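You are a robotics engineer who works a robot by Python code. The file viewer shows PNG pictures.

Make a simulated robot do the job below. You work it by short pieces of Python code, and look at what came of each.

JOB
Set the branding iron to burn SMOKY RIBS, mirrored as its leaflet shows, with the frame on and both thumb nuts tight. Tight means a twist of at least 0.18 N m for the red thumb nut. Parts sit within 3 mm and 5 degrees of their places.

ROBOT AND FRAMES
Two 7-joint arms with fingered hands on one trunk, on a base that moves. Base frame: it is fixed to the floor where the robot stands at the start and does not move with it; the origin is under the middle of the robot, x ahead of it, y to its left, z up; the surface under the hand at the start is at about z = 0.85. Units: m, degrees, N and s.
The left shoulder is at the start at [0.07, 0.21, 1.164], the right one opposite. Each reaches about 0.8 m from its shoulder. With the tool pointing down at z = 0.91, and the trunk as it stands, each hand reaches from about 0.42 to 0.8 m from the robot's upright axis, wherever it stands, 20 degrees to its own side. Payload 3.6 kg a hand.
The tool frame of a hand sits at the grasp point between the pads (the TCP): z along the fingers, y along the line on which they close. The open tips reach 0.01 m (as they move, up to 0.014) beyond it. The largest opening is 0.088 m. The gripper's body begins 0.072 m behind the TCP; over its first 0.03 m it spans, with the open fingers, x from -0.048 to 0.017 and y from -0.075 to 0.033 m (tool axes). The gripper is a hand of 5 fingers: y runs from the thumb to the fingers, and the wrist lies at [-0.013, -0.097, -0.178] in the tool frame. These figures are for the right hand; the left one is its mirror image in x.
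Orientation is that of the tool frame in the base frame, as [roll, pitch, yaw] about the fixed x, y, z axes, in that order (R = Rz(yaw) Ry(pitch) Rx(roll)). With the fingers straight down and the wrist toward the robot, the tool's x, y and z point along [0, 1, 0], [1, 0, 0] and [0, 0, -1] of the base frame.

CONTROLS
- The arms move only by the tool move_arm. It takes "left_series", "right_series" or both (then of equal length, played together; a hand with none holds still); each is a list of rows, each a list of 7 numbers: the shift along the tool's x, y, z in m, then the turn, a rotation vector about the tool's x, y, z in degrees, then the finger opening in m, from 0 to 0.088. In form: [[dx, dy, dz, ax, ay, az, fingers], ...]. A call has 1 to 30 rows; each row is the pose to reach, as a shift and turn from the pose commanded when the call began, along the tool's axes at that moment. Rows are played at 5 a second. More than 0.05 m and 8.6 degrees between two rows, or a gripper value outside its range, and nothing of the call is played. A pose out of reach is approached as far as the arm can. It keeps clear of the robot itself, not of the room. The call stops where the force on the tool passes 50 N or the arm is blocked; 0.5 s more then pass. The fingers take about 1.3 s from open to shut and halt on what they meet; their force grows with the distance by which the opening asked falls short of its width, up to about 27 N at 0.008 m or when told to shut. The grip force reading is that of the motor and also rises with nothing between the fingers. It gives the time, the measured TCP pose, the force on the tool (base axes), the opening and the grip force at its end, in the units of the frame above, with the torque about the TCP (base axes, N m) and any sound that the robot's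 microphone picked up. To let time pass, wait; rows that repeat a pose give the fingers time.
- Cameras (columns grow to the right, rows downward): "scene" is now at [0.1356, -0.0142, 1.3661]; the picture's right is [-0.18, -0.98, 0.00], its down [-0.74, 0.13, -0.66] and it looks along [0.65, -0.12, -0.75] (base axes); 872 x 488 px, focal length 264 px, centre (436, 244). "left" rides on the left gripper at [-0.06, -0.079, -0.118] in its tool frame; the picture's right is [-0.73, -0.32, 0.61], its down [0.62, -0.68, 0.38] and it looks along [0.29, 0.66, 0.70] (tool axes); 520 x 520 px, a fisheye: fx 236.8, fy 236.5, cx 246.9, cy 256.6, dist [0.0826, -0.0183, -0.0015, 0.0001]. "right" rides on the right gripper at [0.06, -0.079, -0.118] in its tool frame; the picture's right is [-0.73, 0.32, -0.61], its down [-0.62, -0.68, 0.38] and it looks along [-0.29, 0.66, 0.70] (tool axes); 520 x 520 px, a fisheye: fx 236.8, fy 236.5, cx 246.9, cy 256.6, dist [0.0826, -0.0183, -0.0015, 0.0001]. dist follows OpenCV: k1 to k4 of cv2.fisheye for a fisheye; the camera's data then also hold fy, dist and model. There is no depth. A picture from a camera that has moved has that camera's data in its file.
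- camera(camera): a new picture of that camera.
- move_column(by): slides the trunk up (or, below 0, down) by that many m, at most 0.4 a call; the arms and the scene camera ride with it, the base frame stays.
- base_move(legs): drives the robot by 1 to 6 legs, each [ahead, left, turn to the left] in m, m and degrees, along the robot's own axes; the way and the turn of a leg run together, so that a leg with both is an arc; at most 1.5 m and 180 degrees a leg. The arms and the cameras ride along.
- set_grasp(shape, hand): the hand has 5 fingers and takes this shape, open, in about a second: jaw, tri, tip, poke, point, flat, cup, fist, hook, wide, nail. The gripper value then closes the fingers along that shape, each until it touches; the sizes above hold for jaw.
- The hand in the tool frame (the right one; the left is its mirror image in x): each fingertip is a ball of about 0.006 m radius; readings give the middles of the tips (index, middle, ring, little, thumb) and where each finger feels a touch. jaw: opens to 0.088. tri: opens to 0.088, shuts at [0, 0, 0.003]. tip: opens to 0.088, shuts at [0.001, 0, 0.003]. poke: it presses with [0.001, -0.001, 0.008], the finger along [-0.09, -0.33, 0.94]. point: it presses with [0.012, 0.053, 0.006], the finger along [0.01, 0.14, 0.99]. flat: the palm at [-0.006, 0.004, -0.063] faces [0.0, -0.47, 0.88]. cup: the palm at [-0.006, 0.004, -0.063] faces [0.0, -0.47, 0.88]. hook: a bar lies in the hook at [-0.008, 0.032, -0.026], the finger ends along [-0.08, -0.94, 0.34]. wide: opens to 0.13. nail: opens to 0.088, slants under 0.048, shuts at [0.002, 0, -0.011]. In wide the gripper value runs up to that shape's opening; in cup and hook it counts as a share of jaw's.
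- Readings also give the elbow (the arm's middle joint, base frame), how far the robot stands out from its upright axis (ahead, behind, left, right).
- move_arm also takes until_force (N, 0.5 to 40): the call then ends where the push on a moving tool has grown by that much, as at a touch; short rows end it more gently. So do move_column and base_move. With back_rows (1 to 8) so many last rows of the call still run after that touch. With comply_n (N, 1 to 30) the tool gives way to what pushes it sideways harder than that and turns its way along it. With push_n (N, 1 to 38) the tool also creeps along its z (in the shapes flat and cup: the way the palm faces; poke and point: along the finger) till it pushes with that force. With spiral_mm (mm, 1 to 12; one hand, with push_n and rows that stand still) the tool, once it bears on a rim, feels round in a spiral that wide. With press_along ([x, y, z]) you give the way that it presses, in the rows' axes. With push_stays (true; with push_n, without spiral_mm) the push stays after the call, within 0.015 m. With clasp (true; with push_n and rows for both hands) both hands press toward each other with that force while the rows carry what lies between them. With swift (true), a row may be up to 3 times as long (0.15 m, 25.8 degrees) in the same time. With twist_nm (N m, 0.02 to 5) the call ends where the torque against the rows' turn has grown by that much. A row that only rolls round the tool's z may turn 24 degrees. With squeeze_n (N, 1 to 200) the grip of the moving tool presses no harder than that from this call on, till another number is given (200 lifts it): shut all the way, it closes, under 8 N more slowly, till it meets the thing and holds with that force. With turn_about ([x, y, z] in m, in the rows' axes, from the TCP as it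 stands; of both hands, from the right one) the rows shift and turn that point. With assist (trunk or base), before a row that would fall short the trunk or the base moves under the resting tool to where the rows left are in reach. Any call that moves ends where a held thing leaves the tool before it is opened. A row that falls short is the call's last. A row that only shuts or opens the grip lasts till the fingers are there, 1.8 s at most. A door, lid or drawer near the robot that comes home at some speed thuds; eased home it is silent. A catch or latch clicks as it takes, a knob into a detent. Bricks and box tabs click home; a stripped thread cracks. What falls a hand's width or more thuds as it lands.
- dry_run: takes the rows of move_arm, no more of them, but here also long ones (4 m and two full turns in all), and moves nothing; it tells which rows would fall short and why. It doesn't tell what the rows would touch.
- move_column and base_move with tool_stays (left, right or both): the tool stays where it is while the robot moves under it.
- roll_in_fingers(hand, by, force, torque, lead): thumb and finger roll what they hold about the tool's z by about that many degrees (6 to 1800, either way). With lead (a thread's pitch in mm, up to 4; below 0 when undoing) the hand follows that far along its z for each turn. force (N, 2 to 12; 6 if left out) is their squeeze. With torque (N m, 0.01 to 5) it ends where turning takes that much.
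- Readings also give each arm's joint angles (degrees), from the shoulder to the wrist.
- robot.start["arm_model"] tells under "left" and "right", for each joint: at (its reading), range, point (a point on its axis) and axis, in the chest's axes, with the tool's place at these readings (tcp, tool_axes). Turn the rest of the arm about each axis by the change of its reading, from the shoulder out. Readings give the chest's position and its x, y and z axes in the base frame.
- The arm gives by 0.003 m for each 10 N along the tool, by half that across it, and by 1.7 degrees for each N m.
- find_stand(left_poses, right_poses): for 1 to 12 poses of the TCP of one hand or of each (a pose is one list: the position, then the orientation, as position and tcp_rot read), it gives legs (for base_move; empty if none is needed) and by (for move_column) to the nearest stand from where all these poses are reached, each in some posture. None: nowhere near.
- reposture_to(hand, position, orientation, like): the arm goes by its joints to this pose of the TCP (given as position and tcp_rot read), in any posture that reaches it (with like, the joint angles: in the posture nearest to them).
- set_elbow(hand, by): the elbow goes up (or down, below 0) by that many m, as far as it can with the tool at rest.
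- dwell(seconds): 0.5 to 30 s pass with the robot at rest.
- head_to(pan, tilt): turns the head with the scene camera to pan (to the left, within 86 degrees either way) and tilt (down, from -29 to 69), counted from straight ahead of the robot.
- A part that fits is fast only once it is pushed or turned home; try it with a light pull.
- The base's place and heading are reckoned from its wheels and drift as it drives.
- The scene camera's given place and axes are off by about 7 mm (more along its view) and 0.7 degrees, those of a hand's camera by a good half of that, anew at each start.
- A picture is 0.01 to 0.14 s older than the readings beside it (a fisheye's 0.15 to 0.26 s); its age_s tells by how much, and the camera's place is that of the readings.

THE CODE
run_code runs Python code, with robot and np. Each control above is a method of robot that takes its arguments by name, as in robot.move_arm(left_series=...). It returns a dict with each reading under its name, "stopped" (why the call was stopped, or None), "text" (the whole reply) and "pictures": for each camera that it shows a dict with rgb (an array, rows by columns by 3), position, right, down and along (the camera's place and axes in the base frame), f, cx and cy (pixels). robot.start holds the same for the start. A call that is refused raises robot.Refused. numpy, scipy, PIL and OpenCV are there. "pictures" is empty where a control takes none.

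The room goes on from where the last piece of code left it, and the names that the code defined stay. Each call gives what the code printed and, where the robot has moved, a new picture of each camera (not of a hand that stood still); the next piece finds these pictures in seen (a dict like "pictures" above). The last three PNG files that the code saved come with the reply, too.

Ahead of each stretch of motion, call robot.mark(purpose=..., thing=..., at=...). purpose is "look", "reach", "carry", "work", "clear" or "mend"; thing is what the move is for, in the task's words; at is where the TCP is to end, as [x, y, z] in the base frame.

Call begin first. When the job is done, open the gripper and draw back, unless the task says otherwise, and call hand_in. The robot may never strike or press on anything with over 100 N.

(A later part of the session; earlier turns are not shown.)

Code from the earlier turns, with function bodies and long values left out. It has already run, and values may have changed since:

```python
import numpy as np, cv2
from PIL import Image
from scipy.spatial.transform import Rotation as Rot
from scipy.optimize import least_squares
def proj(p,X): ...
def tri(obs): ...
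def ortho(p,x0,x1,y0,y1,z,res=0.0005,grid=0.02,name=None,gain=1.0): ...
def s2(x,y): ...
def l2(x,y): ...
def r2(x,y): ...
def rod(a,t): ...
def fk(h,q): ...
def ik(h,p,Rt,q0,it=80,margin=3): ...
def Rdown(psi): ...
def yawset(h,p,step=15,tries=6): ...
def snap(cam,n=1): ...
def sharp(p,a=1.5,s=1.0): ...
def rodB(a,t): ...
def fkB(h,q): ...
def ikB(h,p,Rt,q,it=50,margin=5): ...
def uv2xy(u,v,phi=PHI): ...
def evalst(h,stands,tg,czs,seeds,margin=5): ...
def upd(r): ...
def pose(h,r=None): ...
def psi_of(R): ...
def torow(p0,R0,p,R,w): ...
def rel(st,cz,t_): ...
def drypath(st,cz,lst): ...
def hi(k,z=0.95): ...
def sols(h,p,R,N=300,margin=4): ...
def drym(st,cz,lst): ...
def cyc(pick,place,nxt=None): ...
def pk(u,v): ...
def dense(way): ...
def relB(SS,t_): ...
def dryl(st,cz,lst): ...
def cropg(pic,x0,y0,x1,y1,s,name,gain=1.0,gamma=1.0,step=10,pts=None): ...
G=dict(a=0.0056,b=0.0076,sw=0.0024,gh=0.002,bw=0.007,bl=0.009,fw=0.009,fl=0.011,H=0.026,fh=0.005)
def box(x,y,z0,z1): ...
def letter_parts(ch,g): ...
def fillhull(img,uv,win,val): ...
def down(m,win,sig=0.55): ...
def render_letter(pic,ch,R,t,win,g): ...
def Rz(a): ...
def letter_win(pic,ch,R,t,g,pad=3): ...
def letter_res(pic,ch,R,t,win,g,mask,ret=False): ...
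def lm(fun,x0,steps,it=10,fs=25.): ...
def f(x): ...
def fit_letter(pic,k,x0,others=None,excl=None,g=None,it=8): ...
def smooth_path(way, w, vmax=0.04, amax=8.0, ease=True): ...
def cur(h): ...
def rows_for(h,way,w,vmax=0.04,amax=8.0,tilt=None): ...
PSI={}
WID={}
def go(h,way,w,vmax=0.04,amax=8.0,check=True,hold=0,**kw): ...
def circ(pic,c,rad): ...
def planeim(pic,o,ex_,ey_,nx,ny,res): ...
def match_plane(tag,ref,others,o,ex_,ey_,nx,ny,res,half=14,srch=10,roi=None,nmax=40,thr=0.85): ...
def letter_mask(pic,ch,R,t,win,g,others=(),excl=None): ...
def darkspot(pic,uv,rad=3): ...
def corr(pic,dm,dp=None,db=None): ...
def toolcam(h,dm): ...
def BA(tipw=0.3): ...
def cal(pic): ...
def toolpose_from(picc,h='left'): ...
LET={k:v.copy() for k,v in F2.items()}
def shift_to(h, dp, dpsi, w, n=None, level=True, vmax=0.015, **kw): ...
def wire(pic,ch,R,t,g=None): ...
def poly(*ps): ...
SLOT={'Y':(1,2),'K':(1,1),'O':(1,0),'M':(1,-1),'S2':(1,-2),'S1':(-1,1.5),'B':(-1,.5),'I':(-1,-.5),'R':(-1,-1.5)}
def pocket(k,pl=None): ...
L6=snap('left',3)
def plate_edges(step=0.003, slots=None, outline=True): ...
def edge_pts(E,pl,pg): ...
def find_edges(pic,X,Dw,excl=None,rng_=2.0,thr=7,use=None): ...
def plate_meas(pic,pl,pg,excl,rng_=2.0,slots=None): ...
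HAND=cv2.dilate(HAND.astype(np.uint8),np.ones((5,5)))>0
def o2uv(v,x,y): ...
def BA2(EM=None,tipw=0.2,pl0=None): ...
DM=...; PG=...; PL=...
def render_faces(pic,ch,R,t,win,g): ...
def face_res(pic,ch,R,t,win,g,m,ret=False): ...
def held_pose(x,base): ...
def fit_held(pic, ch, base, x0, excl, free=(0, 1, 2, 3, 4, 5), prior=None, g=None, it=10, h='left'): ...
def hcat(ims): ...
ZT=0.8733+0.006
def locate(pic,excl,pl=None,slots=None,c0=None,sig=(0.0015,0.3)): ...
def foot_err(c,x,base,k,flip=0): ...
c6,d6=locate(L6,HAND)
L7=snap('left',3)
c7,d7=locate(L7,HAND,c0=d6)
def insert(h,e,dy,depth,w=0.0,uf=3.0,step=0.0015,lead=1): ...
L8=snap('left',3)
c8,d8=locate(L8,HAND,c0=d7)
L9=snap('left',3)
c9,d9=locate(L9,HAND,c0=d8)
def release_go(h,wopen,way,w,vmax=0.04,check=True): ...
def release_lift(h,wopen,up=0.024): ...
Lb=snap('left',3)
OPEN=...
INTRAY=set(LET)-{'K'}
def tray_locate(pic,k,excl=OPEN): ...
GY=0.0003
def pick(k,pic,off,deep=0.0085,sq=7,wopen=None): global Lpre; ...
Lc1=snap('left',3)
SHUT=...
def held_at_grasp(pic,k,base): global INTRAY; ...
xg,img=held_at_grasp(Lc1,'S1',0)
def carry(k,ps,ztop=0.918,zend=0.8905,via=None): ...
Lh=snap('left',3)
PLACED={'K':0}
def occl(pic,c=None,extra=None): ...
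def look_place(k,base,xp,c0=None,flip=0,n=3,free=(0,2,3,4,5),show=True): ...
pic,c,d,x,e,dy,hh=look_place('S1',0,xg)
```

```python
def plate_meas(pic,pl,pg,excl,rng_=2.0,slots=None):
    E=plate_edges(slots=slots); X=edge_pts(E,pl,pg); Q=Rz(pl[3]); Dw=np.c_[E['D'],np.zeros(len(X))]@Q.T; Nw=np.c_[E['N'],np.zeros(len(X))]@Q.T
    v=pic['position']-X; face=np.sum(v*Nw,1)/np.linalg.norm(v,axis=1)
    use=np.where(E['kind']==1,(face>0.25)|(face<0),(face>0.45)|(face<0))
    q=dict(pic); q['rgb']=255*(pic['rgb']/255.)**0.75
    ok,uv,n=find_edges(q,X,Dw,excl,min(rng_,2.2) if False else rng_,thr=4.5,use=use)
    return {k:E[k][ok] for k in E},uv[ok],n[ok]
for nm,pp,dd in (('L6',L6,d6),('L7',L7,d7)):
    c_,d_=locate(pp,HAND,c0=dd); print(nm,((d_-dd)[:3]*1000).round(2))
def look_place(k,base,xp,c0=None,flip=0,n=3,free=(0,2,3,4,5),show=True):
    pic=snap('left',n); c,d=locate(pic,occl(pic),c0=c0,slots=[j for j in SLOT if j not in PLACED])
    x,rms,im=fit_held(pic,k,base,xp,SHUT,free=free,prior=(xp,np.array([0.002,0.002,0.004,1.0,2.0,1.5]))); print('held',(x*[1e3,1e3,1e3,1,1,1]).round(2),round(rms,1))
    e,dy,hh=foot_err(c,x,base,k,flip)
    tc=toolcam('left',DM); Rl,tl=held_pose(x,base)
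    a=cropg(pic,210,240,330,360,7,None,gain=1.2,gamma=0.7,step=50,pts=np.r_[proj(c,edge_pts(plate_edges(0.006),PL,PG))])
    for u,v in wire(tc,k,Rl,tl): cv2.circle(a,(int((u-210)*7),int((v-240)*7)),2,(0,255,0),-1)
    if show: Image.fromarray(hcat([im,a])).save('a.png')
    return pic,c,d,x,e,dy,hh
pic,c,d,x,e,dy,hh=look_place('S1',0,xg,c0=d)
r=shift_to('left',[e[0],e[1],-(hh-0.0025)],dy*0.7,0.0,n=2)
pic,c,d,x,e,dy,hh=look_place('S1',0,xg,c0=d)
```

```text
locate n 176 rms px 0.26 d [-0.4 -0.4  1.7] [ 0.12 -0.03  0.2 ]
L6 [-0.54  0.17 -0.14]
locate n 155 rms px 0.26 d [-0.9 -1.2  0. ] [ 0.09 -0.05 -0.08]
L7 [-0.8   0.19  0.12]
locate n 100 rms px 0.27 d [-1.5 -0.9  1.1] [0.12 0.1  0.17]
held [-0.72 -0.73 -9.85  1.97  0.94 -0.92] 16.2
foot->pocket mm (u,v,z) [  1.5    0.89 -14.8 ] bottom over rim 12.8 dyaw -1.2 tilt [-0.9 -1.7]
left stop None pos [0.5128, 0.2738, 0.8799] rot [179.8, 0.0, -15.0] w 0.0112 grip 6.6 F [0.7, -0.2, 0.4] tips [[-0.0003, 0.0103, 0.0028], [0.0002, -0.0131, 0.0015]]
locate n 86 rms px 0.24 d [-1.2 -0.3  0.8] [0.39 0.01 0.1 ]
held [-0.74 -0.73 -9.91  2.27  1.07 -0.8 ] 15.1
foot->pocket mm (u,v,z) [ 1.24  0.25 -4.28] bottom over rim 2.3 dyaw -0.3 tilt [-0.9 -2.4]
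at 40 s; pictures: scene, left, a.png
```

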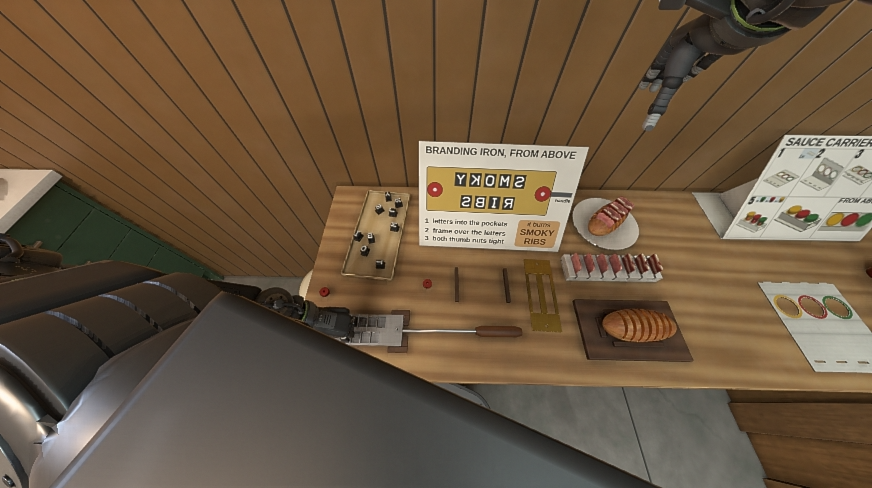

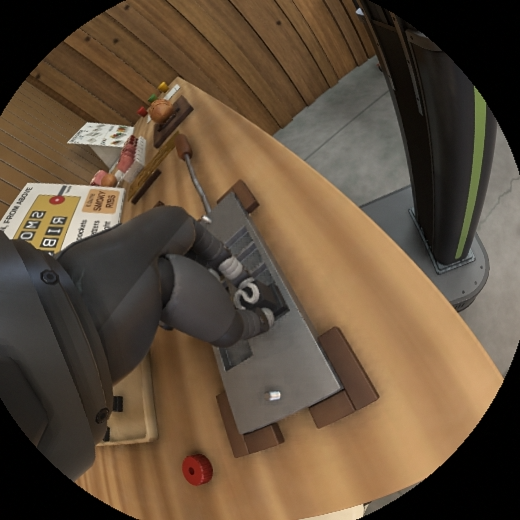

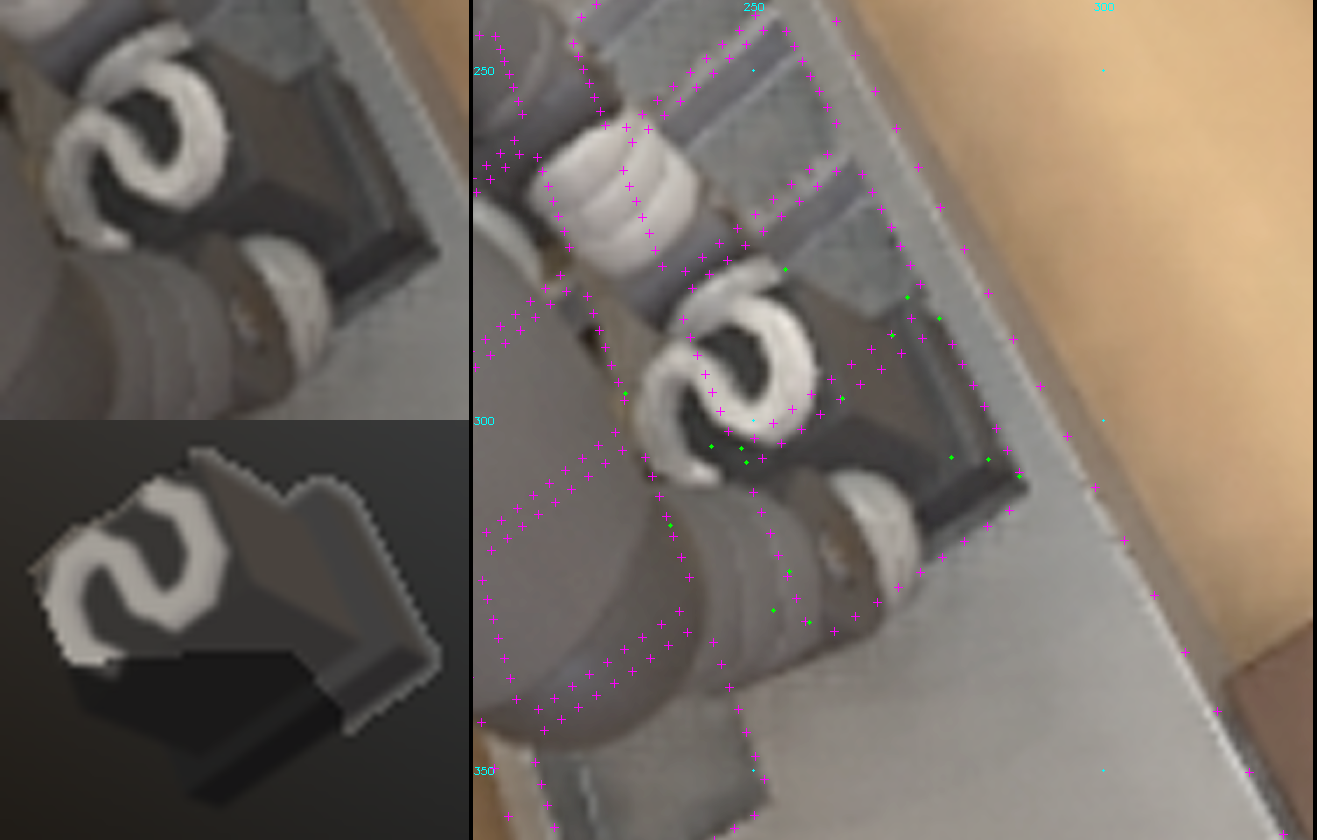

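```python
prev=None
for nm,pp,dd in (('L6',L6,d6),('L7',L7,d7),('L8',L8,d8),('L9',L9,d9)):
    c_,d_=locate(pp,HAND,c0=dd); pt,Rt=toolpose_from(c_); tip=pt+Rt@np.array([0,0,0.023]); print(nm,(Rz(PL[3]).T@(tip-pocket('K'))*1000).round(2),Rot.from_matrix(Rt).as_euler('xyz',degrees=True).round(2))
```

```text
locate n 176 rms px 0.26 d [-0.4 -0.4  1.7] [ 0.12 -0.03  0.2 ]
L6 [ 0.52  0.98 10.37] [-179.96    0.25 -104.47]
locate n 155 rms px 0.26 d [-0.9 -1.2  0. ] [ 0.09 -0.05 -0.08]
L7 [-0.1   0.45  3.62] [-179.87    0.26 -104.6 ]
locate n 151 rms px 0.27 d [-0.4  0.8 -0.1] [ 0.19 -0.02 -0.05]
L8 [-0.73  0.67  1.29] [-179.93    0.3  -104.59]
locate n 142 rms px 0.31 d [0.1 0.3 0.8] [ 0.08 -0.07 -0.23]
L9 [-1.29 -0.03 -4.75] [ 179.99    0.2  -105.85]
at 40 s; pictures: none, as the robot has not moved
```

```python
r=insert('left',e*1.2,0,0.012,uf=2.5,step=0.0012,lead=1)
pic,c,d,x,e,dy,hh=look_place('S1',0,x,c0=d)
```

```text
stop stopped in row 9 (left hand): the force on the tool changed by as much as was asked; the commanded pose now lies on the row's line, as far along as the tool got pos [0.5148, 0.2752, 0.8748] sank mm 5.1 w 0.0113 F [-0.2, -0.4, -1.1] []
locate n 85 rms px 0.26 d [-0.6 -0.9 -0.2] [0.2  0.06 0.09]
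held [-0.92 -0.73 -9.69  1.33 -0.16 -2.12] 16.7
foot->pocket mm (u,v,z) [-0.55 -0.55  1.61] bottom over rim -3.6 dyaw -1.5 tilt [ 0.4 -1.3]
at 42 s; pictures: scene, left, a.png
```

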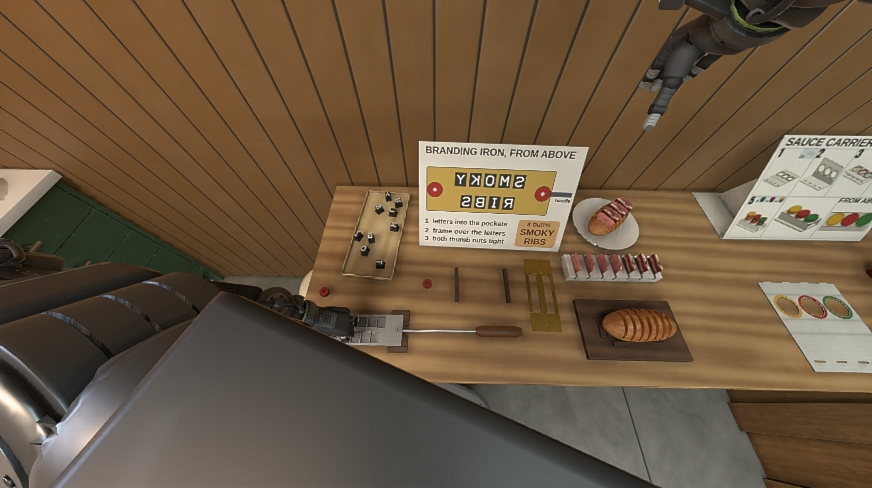

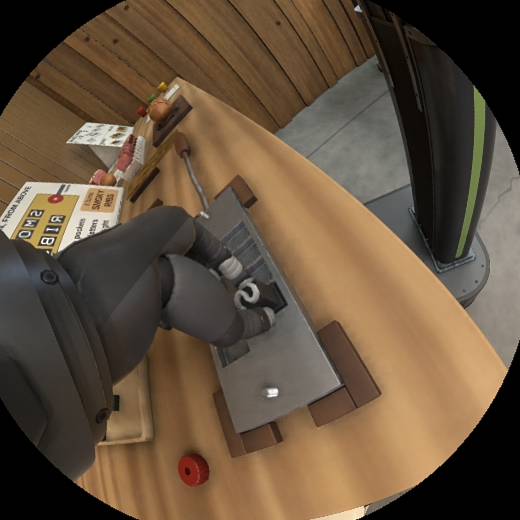

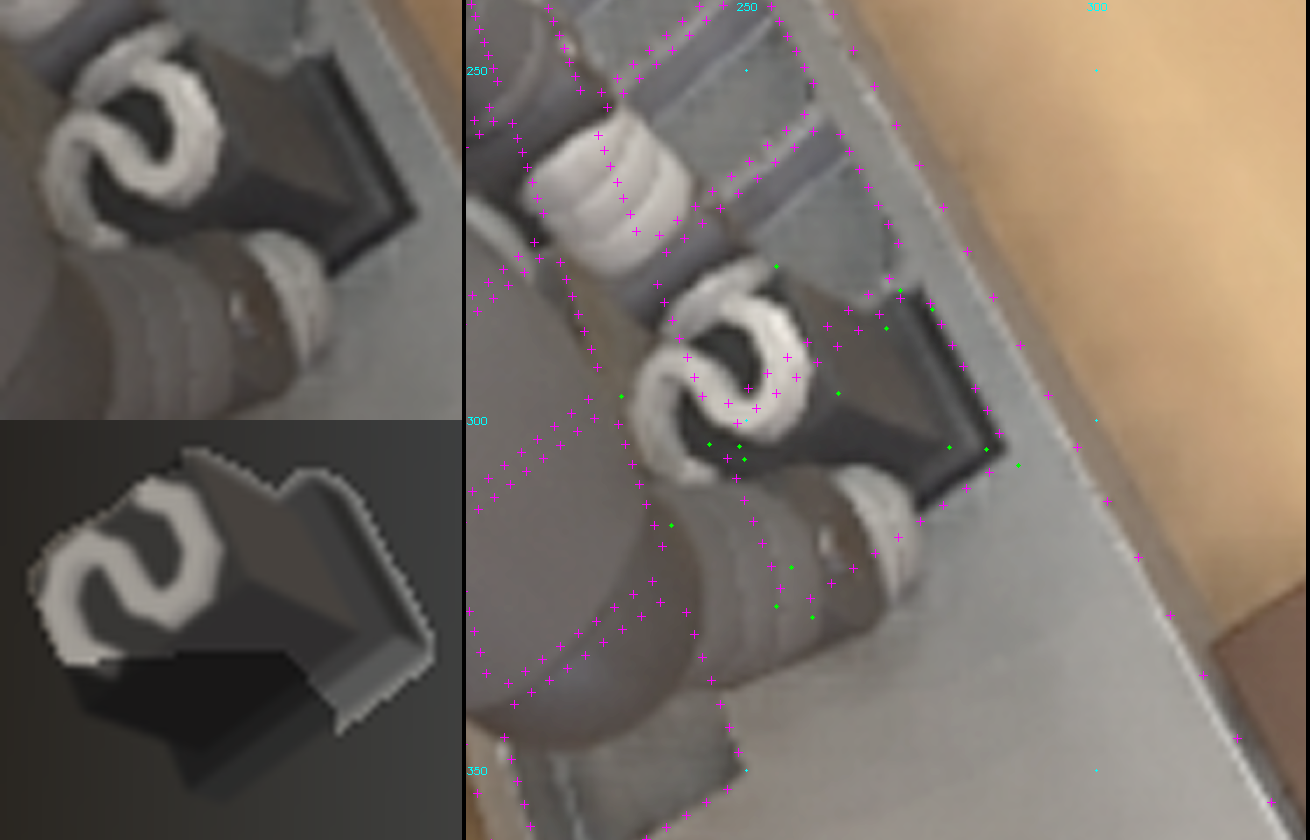

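```python
def seat_check(k,pic,c0=None,flip=0):
    c,d=locate(pic,occl(pic),c0=c0,slots=[j for j in SLOT if j not in PLACED])
    pt,Rt=toolpose_from(c); t=Rt.T@(pocket(k)+[0,0,0.0205]-pt); Rl=Rt.T@Rz(PL[3]+flip); base=np.degrees(np.arctan2(Rl[1,0],Rl[0,0]))
    a=cropg(pic,210,240,330,360,6,None,gain=1.2,gamma=0.7,step=50)
    f,b,s=letter_parts(k,G)
    for u,v in proj(c,np.r_[f[4:],b]@Rz(PL[3]).T+pocket(k)+[0,0,0.0205]): cv2.circle(a,(int((u-210)*6),int((v-240)*6)),2,(0,255,0),-1)
    return a
def to_letter(k,off,w,via=None,zh=0.893):
    s=LET[k]; ps=s[3]+off; c=cur('left'); c[3]=PSI['left']; robot.mark(purpose='reach',thing='letter '+k[0],at=[float(s[0]),float(s[1]),0.871])
    d=s[:2]-c[:2]; d/=np.linalg.norm(d); sg=np.sign(ps-c[3])*min(6,abs(ps-c[3])/5)
    way=[[*(c[:2]+0.012*d),0.912,c[3]+sg]]+(via or [])+[[*(s[:2]-0.012*d),0.910,ps-sg],[s[0],s[1],zh,ps]]
    r=go('left',way,w,hold=1); print('q',r['left_joint angles']); return snap('left',3)
def leave(k,wopen):
    c=cur('left'); robot.mark(purpose='clear',thing='letter '+k[0],at=[float(c[0]),float(c[1]),float(c[2]+0.024)])
    release_lift('left',wopen); PLACED[k]=0; return seat_check(k,snap('left',1))
a=leave('S1',0.024); Image.fromarray(a).save('b.png')
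Lb=to_letter('M',-90,0.027)
cropg(Lb,210,230,340,360,5,'a.png',gain=1.3,gamma=0.7);
```

```text
stop None [0.5153, 0.2752, 0.8981] 0.0243
locate n 104 rms px 0.28 d [-0.9 -1.1 -1.5] [0.17 0.04 0.1 ]
left rows 13 stop None pos [0.8119 0.1082 0.8932] rot [179.8, 0.1, 65.9] err mm [-2.1  0.7  0.2] w 0.0263 grip 0.1 F [0.3, -0.1, -0.2]
q [23.6, 52.0, -53.2, 88.3, 19.2, -45.0, 61.1]
at 47 s; pictures: scene, left, b.png, a.png
```

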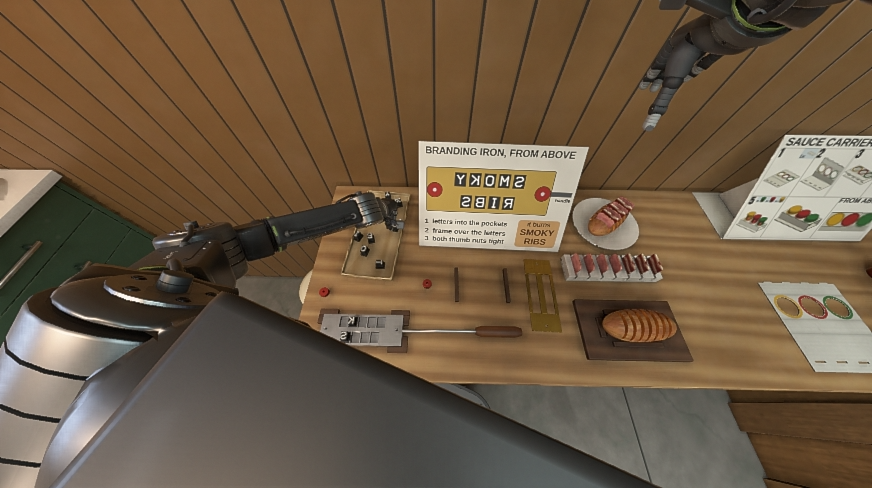

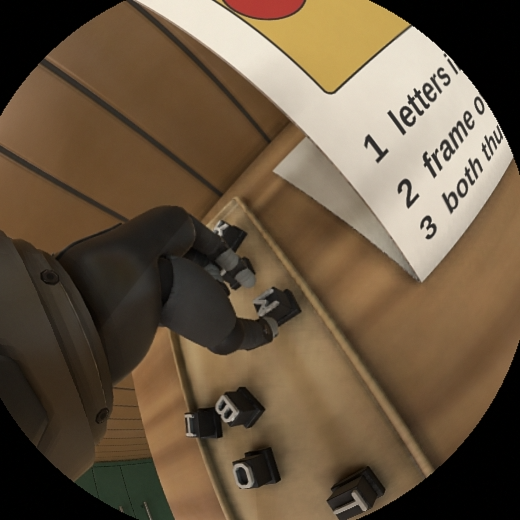

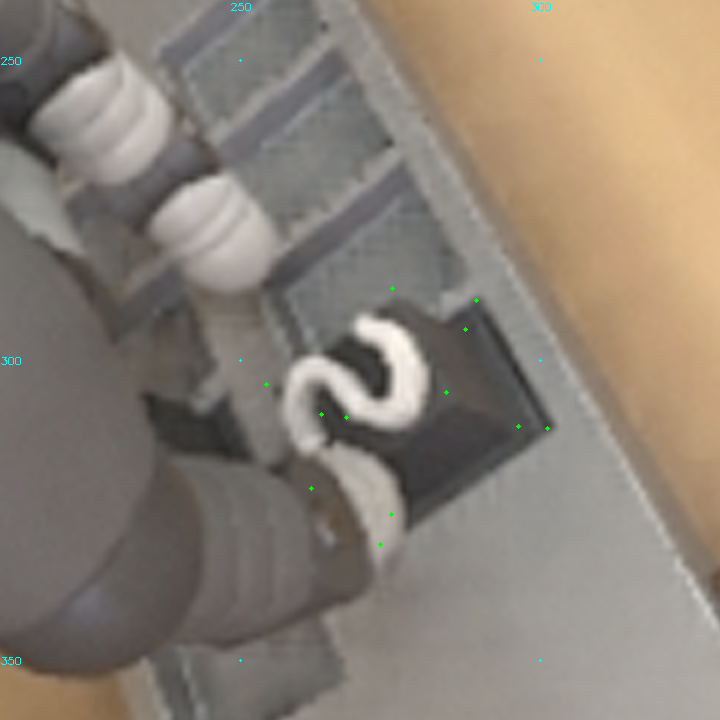

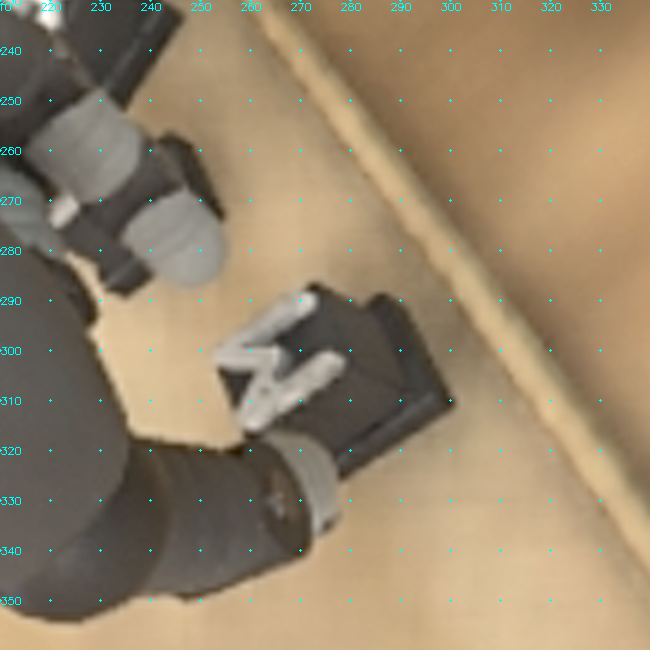

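```python
GY=-0.0005
r=pick('M',Lb,-90)
Lc1=snap('left',3); xg,img=held_at_grasp(Lc1,'M',0)
assert 0.008<r['left_width']<0.016 and abs(xg[0])<0.003 and np.abs(xg[3:]).max()<5
r=carry('M',PL[3]-90,zend=0.886)
pic,c,d,x,e,dy,hh=look_place('M',0,xg)
```

```text
tray d [0.3 1.9 1.1] [ 0.14 -0.01 -0.25] [('O', [-1.3, -3.5, 3.4], 14.8), ('M', [-1.1, -1.9, -1.1], 10.7), ('B', [-1.8, -2.7, -0.8], 16.4), ('I', [-2.0, -3.6, 3.1], 18.1)]
M [ 0.8141  0.1074  0.8793 64.6744] shift [  1.4  -1.7 -21.1] -0.3
None [0.8147, 0.1062, 0.8724] [0.3, 0.2, -0.7]
w 0.0127 grip 7.0 touch [[-0.0012, 0.0066, 0.003], None, None, None, [-0.0001, -0.0105, 0.0018]] tips [[-0.0014, 0.0096, 0.0031], [-0.0002, -0.0143, 0.0013]] F [0.3, 0.1, 0.4]
tray d [ 0.9 -0.4 -0. ] [-0.02 -0.02 -0.05] [('B', [-1.3, 0.5, -0.6], 13.6), ('I', [-0.7, 0.7, 1.5], 18.3)]
no registration operands could not be broadcast together with shapes (74,83) (41,83) (74,83) 
at grasp [ 0.15 -1.89 -7.8  -0.3  -0.41  2.14] 10.4
17 None [0.5351, 0.208, 0.8862] [-179.7, 0.4, -14.5] w 0.0107 touch [[-0.0015, 0.0054, 0.004], None, None, None, [-0.0018, -0.0094, 0.0022]] q [31.3, 78.1, -99.1, 116.9, 51.1, -6.8, -19.5]
locate n 181 rms px 0.22 d [ 0.1 -0.  -0.2] [ 0.09  0.11 -0.16]
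held [-1.99 -1.89 -9.63  0.76  0.67 -0.11] 13.1
foot->pocket mm (u,v,z) [ 2.86 -1.97 -9.91] bottom over rim 7.9 dyaw 0.2 tilt [-0.1 -1. ]
at 54 s; pictures: scene, left, t.png, a.png
```

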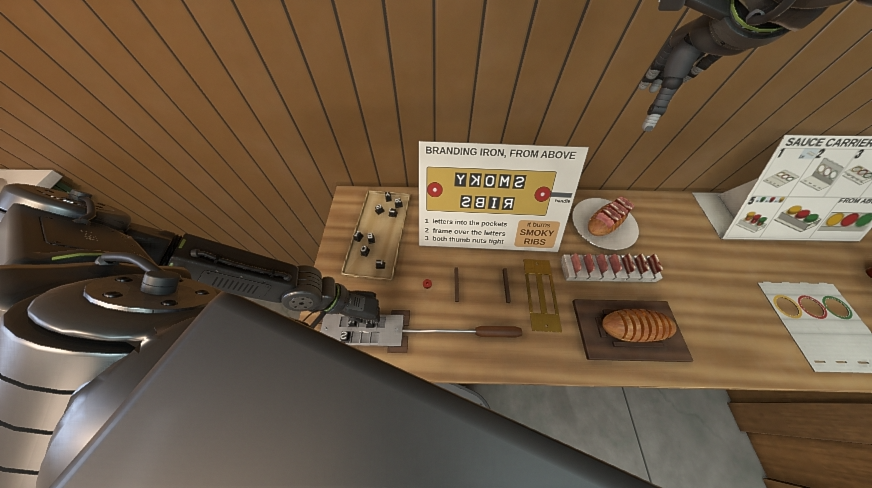

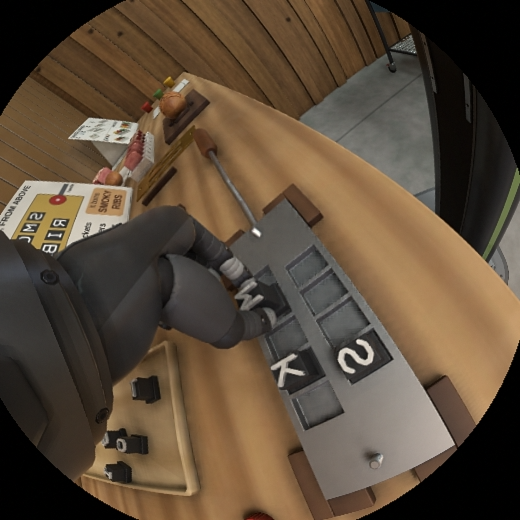

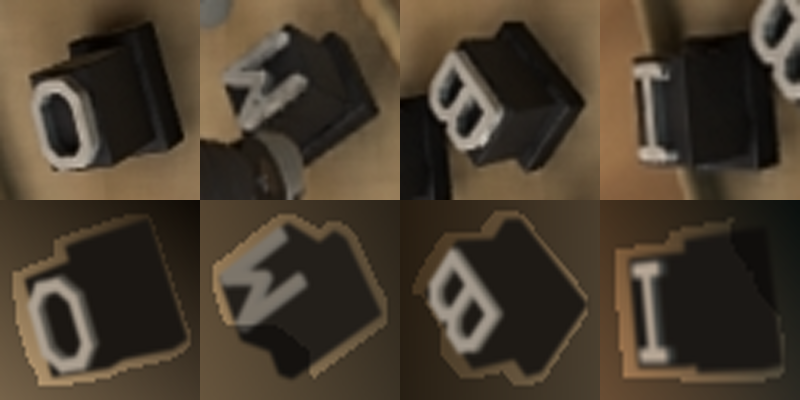

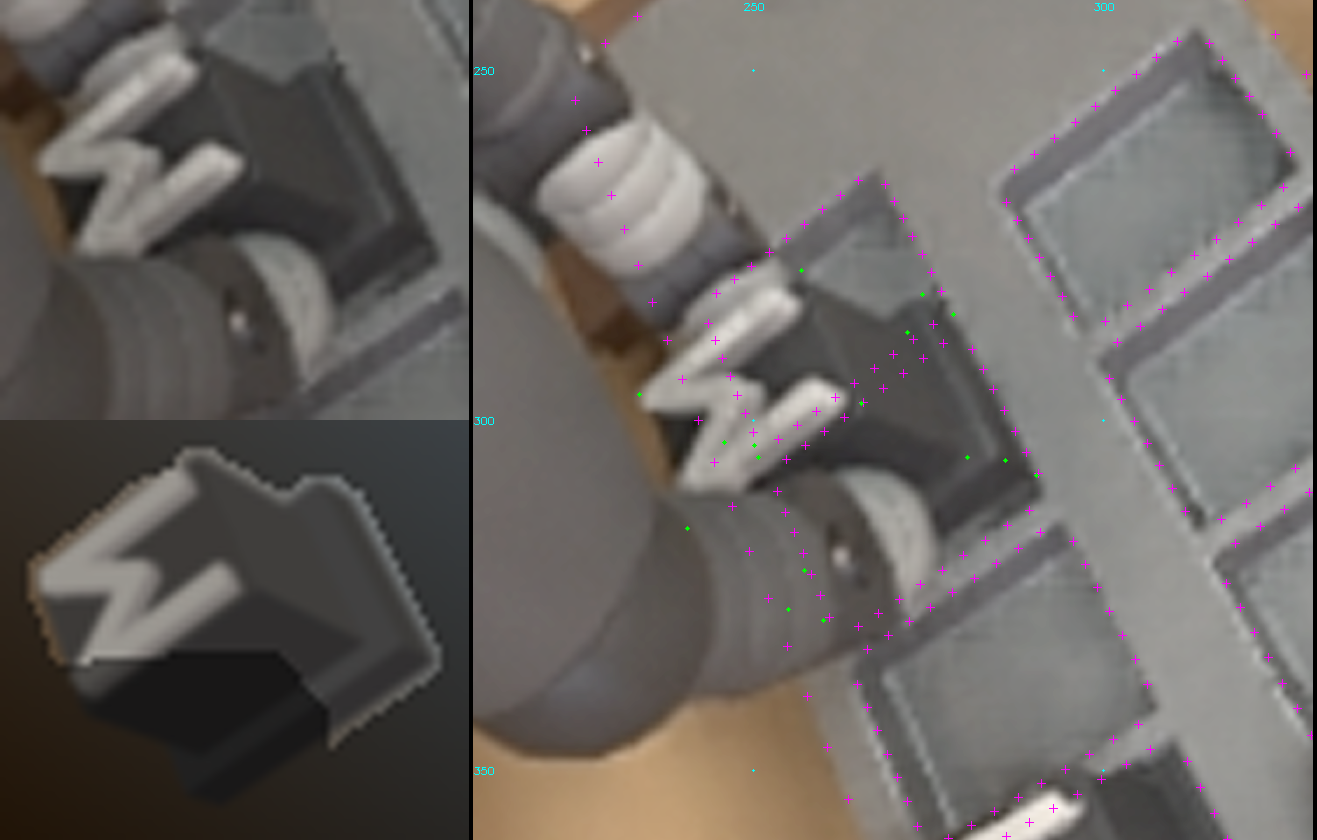

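```python
Image.fromarray(np.vstack([hcat([cropg(q,225,265,300,340,8,None,gain=1.3,gamma=0.7) for q in (Lc1,pic)]),hcat([cropg(q,225,265,300,340,8,None,gain=1.3,gamma=0.7) for q in (Lpre,Lh)])])).save('a.png')
for y in (-0.003,-0.0019,-0.001,0,0.001):
    x0=x.copy(); dyy=y-x0[1]; x0[:3]+=dyy*np.array([0.75,1,1.45]); xx_,rms,im=fit_held(pic,'M',0,x0,SHUT,free=(0,2,3,4,5)); print((xx_*[1e3,1e3,1e3,1,1,1]).round(2),round(rms,2))
c1,_=locate(pic,occl(pic),c0=d,slots=[j for j in SLOT if j not in PLACED])
```

```text
[ -2.78  -3.   -11.21   0.69   1.26  -0.45] 13.99
[-1.99 -1.9  -9.63  0.79  0.68 -0.19] 13.59
[-1.35 -1.   -8.34  0.86  0.14  0.04] 13.5
[-0.69  0.   -6.96  1.1  -0.02  0.17] 13.57
[ 0.04  1.   -5.55  1.12 -0.65  0.53] 13.85
locate n 181 rms px 0.22 d [ 0.1 -0.  -0.2] [ 0.09  0.11 -0.16]
at 54 s; pictures: a.png
```

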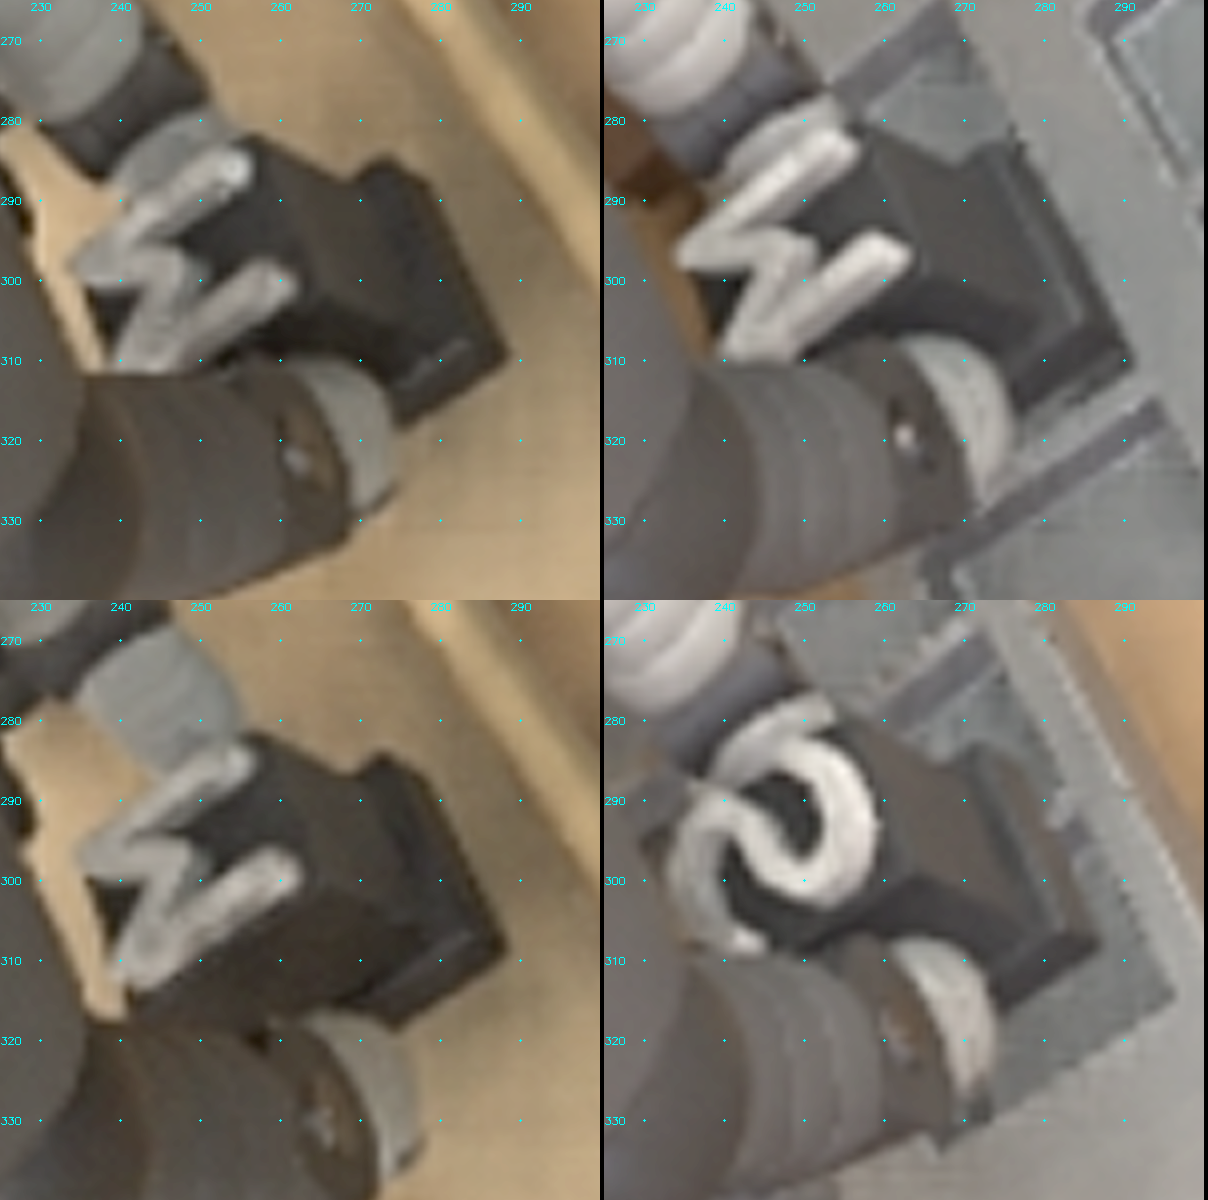

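```python
def along_ray(x,y):
    tc=toolcam('left',DM)['position']; x=np.array(x,float); c=x[:3]+[0,0,0.008]; d=c-tc; x[:3]+=d*(y-x[1])/d[1]; return x
x=along_ray(x,-0.00073)
pic,c,d,x,e,dy,hh=look_place('M',0,x,c0=d,show=False)
def approach(k,base,x,e,dy,hh,d,flip=0):
    n=np.linalg.norm(e[:2]); g=(n+min(0.0005,0.4*n))/max(n,1e-6)
    r=shift_to('left',[e[0]*g,e[1]*g,-(hh-0.0025)],dy*0.7,0.0,n=2)
    return look_place(k,base,x,c0=d,flip=flip)
def set_in(k,base,x,e,dy,hh,d,flip=0):
    r=insert('left',e*1.1,0,hh+0.0095,uf=2.5,step=0.0012,lead=1)
    return look_place(k,base,x,c0=d,flip=flip)
pic,c,d,x,e,dy,hh=approach('M',0,x,e,dy,hh,d); Image.open('a.png').save('b.png')
if np.linalg.norm(e[:2])<0.0016: pic,c,d,x,e,dy,hh=set_in('M',0,x,e,dy,hh,d)
```

```text
locate n 181 rms px 0.22 d [ 0.1 -0.  -0.2] [ 0.09  0.12 -0.16]
held [-1.2  -0.73 -7.99  1.1   0.25 -0.04] 13.2
foot->pocket mm (u,v,z) [ 2.27 -0.96 -8.27] bottom over rim 6.3 dyaw 0.3 tilt [ 0.3 -1.4]
left stop None pos [0.5358, 0.2062, 0.8826] rot [-179.7, 0.4, -14.5] w 0.0102 grip 7.1 F [0.0, -0.3, -0.9] tips [[-0.0016, 0.01, 0.0036], [-0.0024, -0.0143, 0.0015]]
locate n 243 rms px 0.38 d [-1.5 -0.1  1. ] [ 0.16 -0.18 -0.18]
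held [-1.8  -0.73 -8.81  2.06 -1.01 -2.63] 14.6
foot->pocket mm (u,v,z) [ 1.35  0.89 -5.51] bottom over rim 3.5 dyaw -2.3 tilt [ 1.3 -2.4]
at 55 s; pictures: scene, left, a.png, b.png
```

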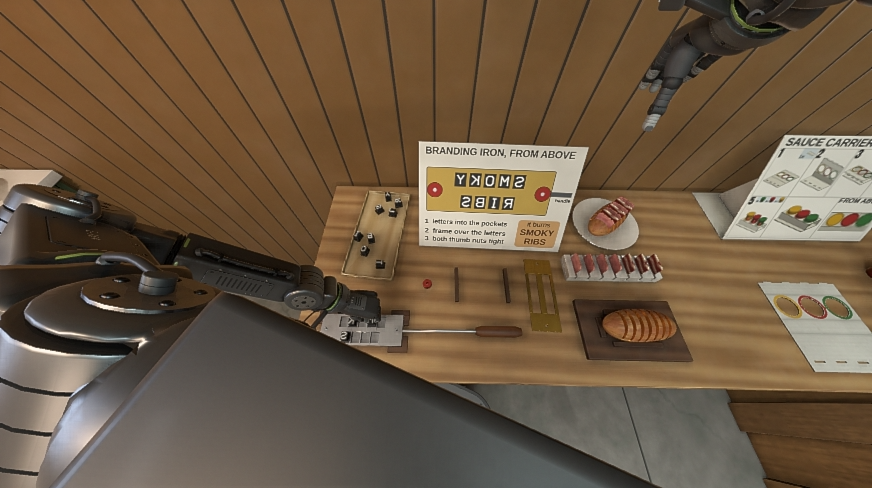

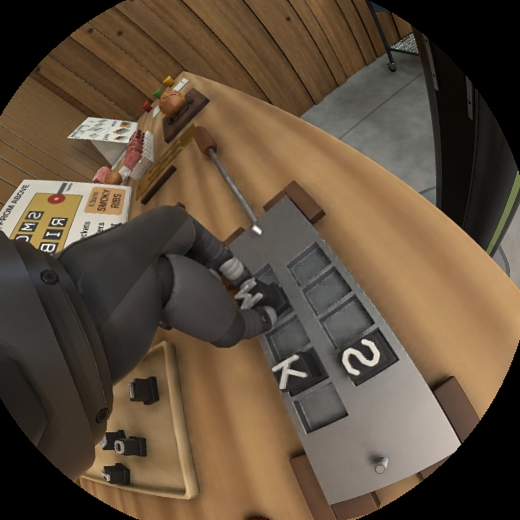

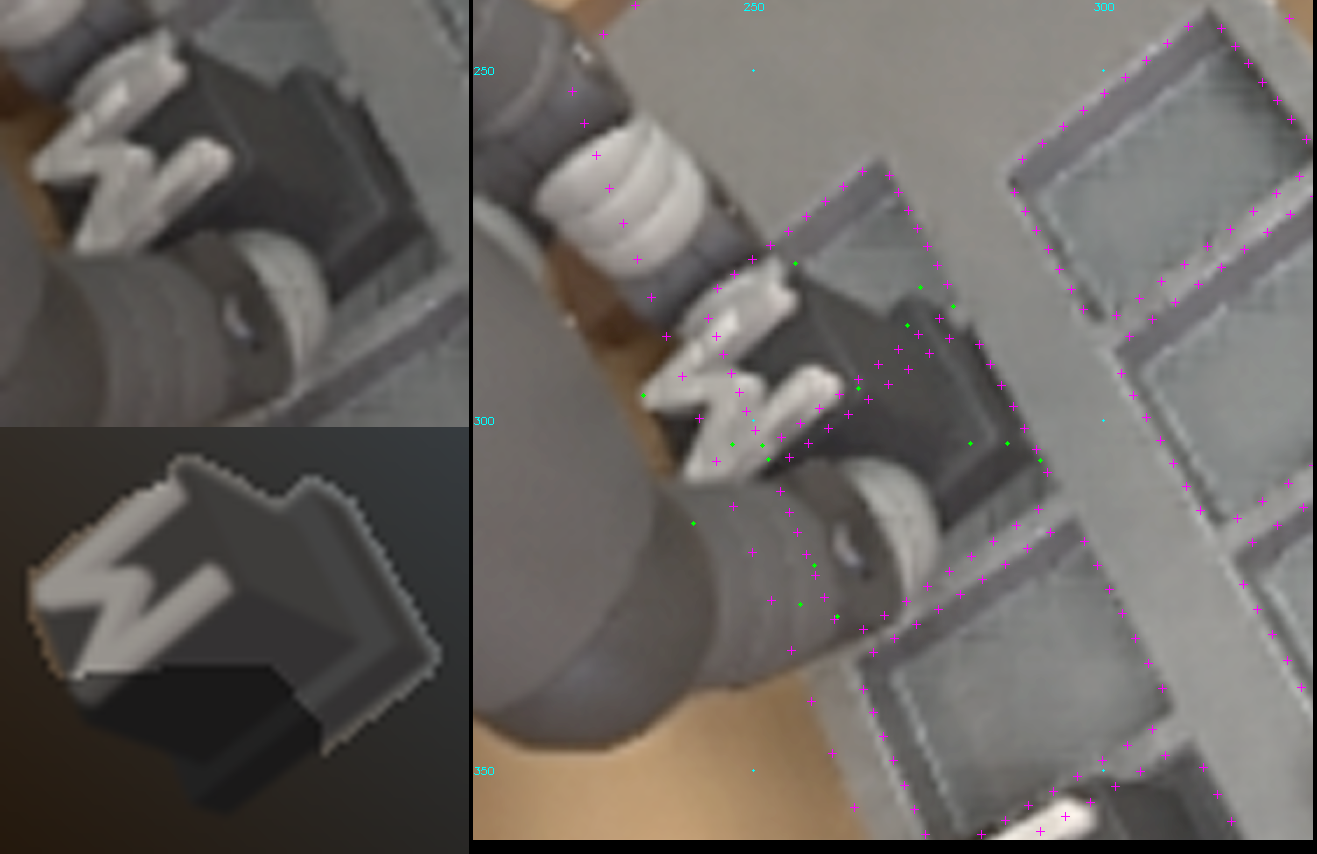

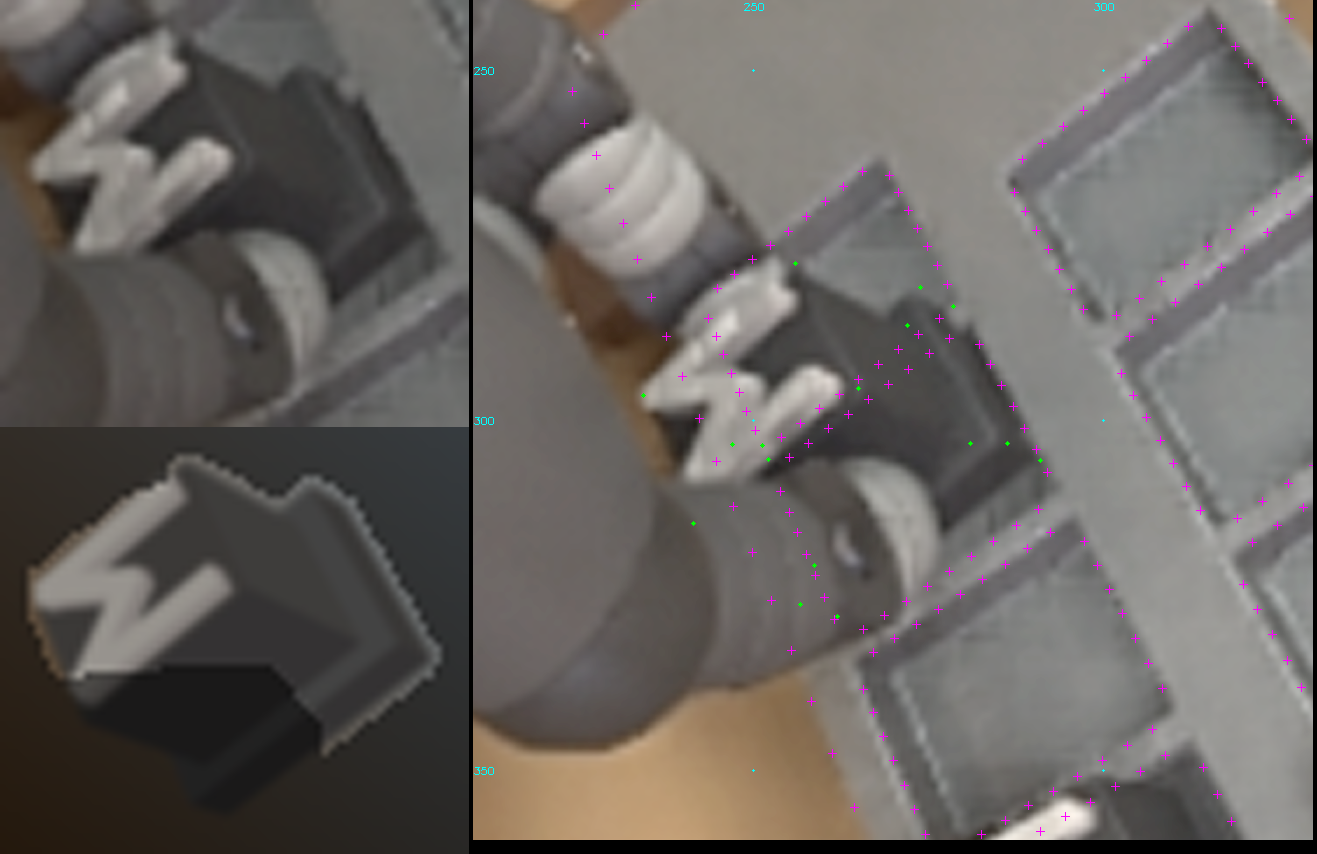

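```python
def along_ray_z(x,z):
    tc=toolcam('left',DM)['position']; x=np.array(x,float); c=x[:3]+[0,0,0.008]; d=c-tc; x[:3]+=d*(z-x[2])/d[2]; return x
x=along_ray_z(x,-0.0079)
pic,c,d,x,e,dy,hh=look_place('M',0,x,c0=d,free=(0,1,3,4,5),show=False)
r=insert('left',e*1.1,dy*0.9,hh+0.0095,uf=2.5,step=0.0012,lead=1)
pic,c,d,x,e,dy,hh=look_place('M',0,x,c0=d,free=(0,1,3,4,5))
```

```text
locate n 243 rms px 0.38 d [-1.5 -0.2  1. ] [ 0.16 -0.18 -0.18]
held [-1.35 -0.08 -7.9   2.47 -1.64 -2.24] 14.7
foot->pocket mm (u,v,z) [ 1.17  1.38 -4.6 ] bottom over rim 2.6 dyaw -1.9 tilt [ 1.9 -2.8]
stop stopped in row 7 (left hand): the force on the tool changed by as much as was asked; the commanded pose now lies on the row's line, as far along as the tool got pos [0.539, 0.2071, 0.8805] sank mm 2.1 w 0.011 F [-1.3, 0.1, 1.9] []
locate n 242 rms px 0.37 d [-2.1 -1.4 -0.9] [ 0.09 -0.13 -0.12]
held [-0.76 -0.44 -7.9   1.43 -3.12  0.71] 13.1
foot->pocket mm (u,v,z) [ 0.05  0.03 -2.17] bottom over rim 0.2 dyaw 2.5 tilt [ 3.4 -1.9]
at 57 s; pictures: scene, a.png
```

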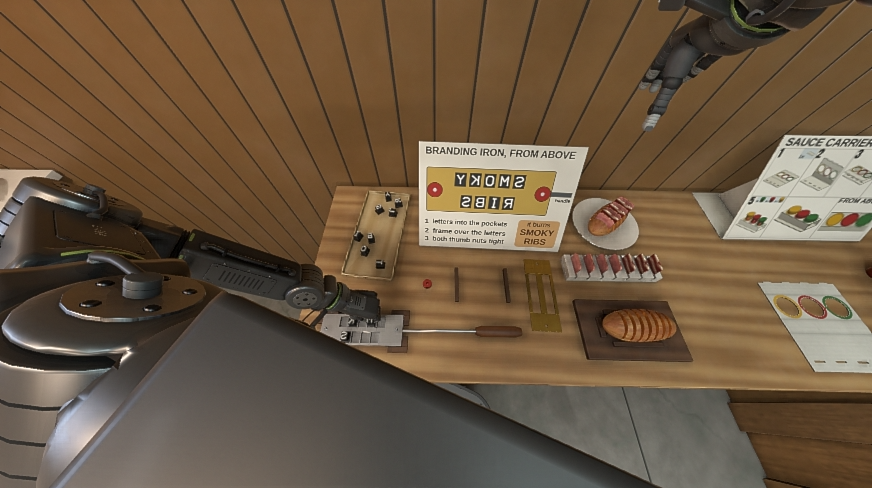

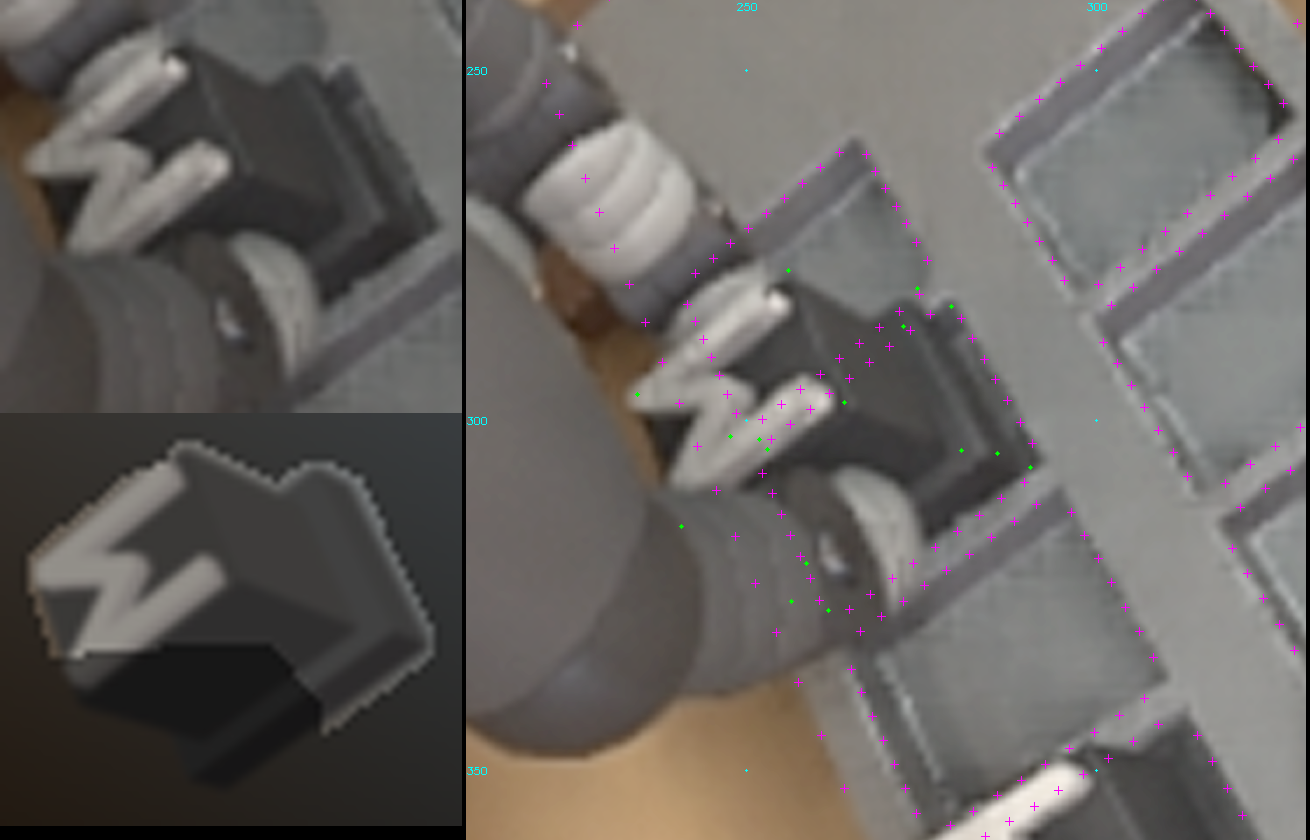

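```python
def retry(h,e,dy,depth,w=0.0,uf=2.5,up=0.001,step=0.0012):
    p0,R0=pose(h); rows=[[*map(float,R0.T@np.array([e[0]*s,e[1]*s,up])),0,0,float(-dy*s),w] for s in (0.6,1.0)]
    upd(robot.move_arm(**{h+'_series':rows})); PSI[h]+=dy
    return insert(h,np.zeros(3),0,depth+up,w=w,uf=uf,step=step,lead=0)
robot.mark(purpose='mend',thing='letter M',at=[*map(float,pocket('M')[:2]),0.873])
r=retry('left',Rz(PL[3])@np.array([0.0007,0.0,0]),1.8,0.0095)
pic,c,d,x,e,dy,hh=look_place('M',0,x,c0=d,free=(0,1,3,4,5))
```

```text
stop stopped in row 4 (left hand): the force on the tool changed by as much as was asked; the commanded pose now lies on the row's line, as far along as the tool got pos [0.5386, 0.2065, 0.8796] sank mm 1.6 w 0.0119 F [-1.9, -0.7, 1.1] []
locate n 243 rms px 0.39 d [-1.1 -1.8 -0.6] [ 0.22 -0.2  -0.14]
held [-0.37 -0.81 -7.9   0.82 -0.97  2.67] 12.4
foot->pocket mm (u,v,z) [-1.57  0.14 -1.88] bottom over rim -0.1 dyaw 2.5 tilt [ 1.1 -1.2]
at 59 s; pictures: scene, a.png
```

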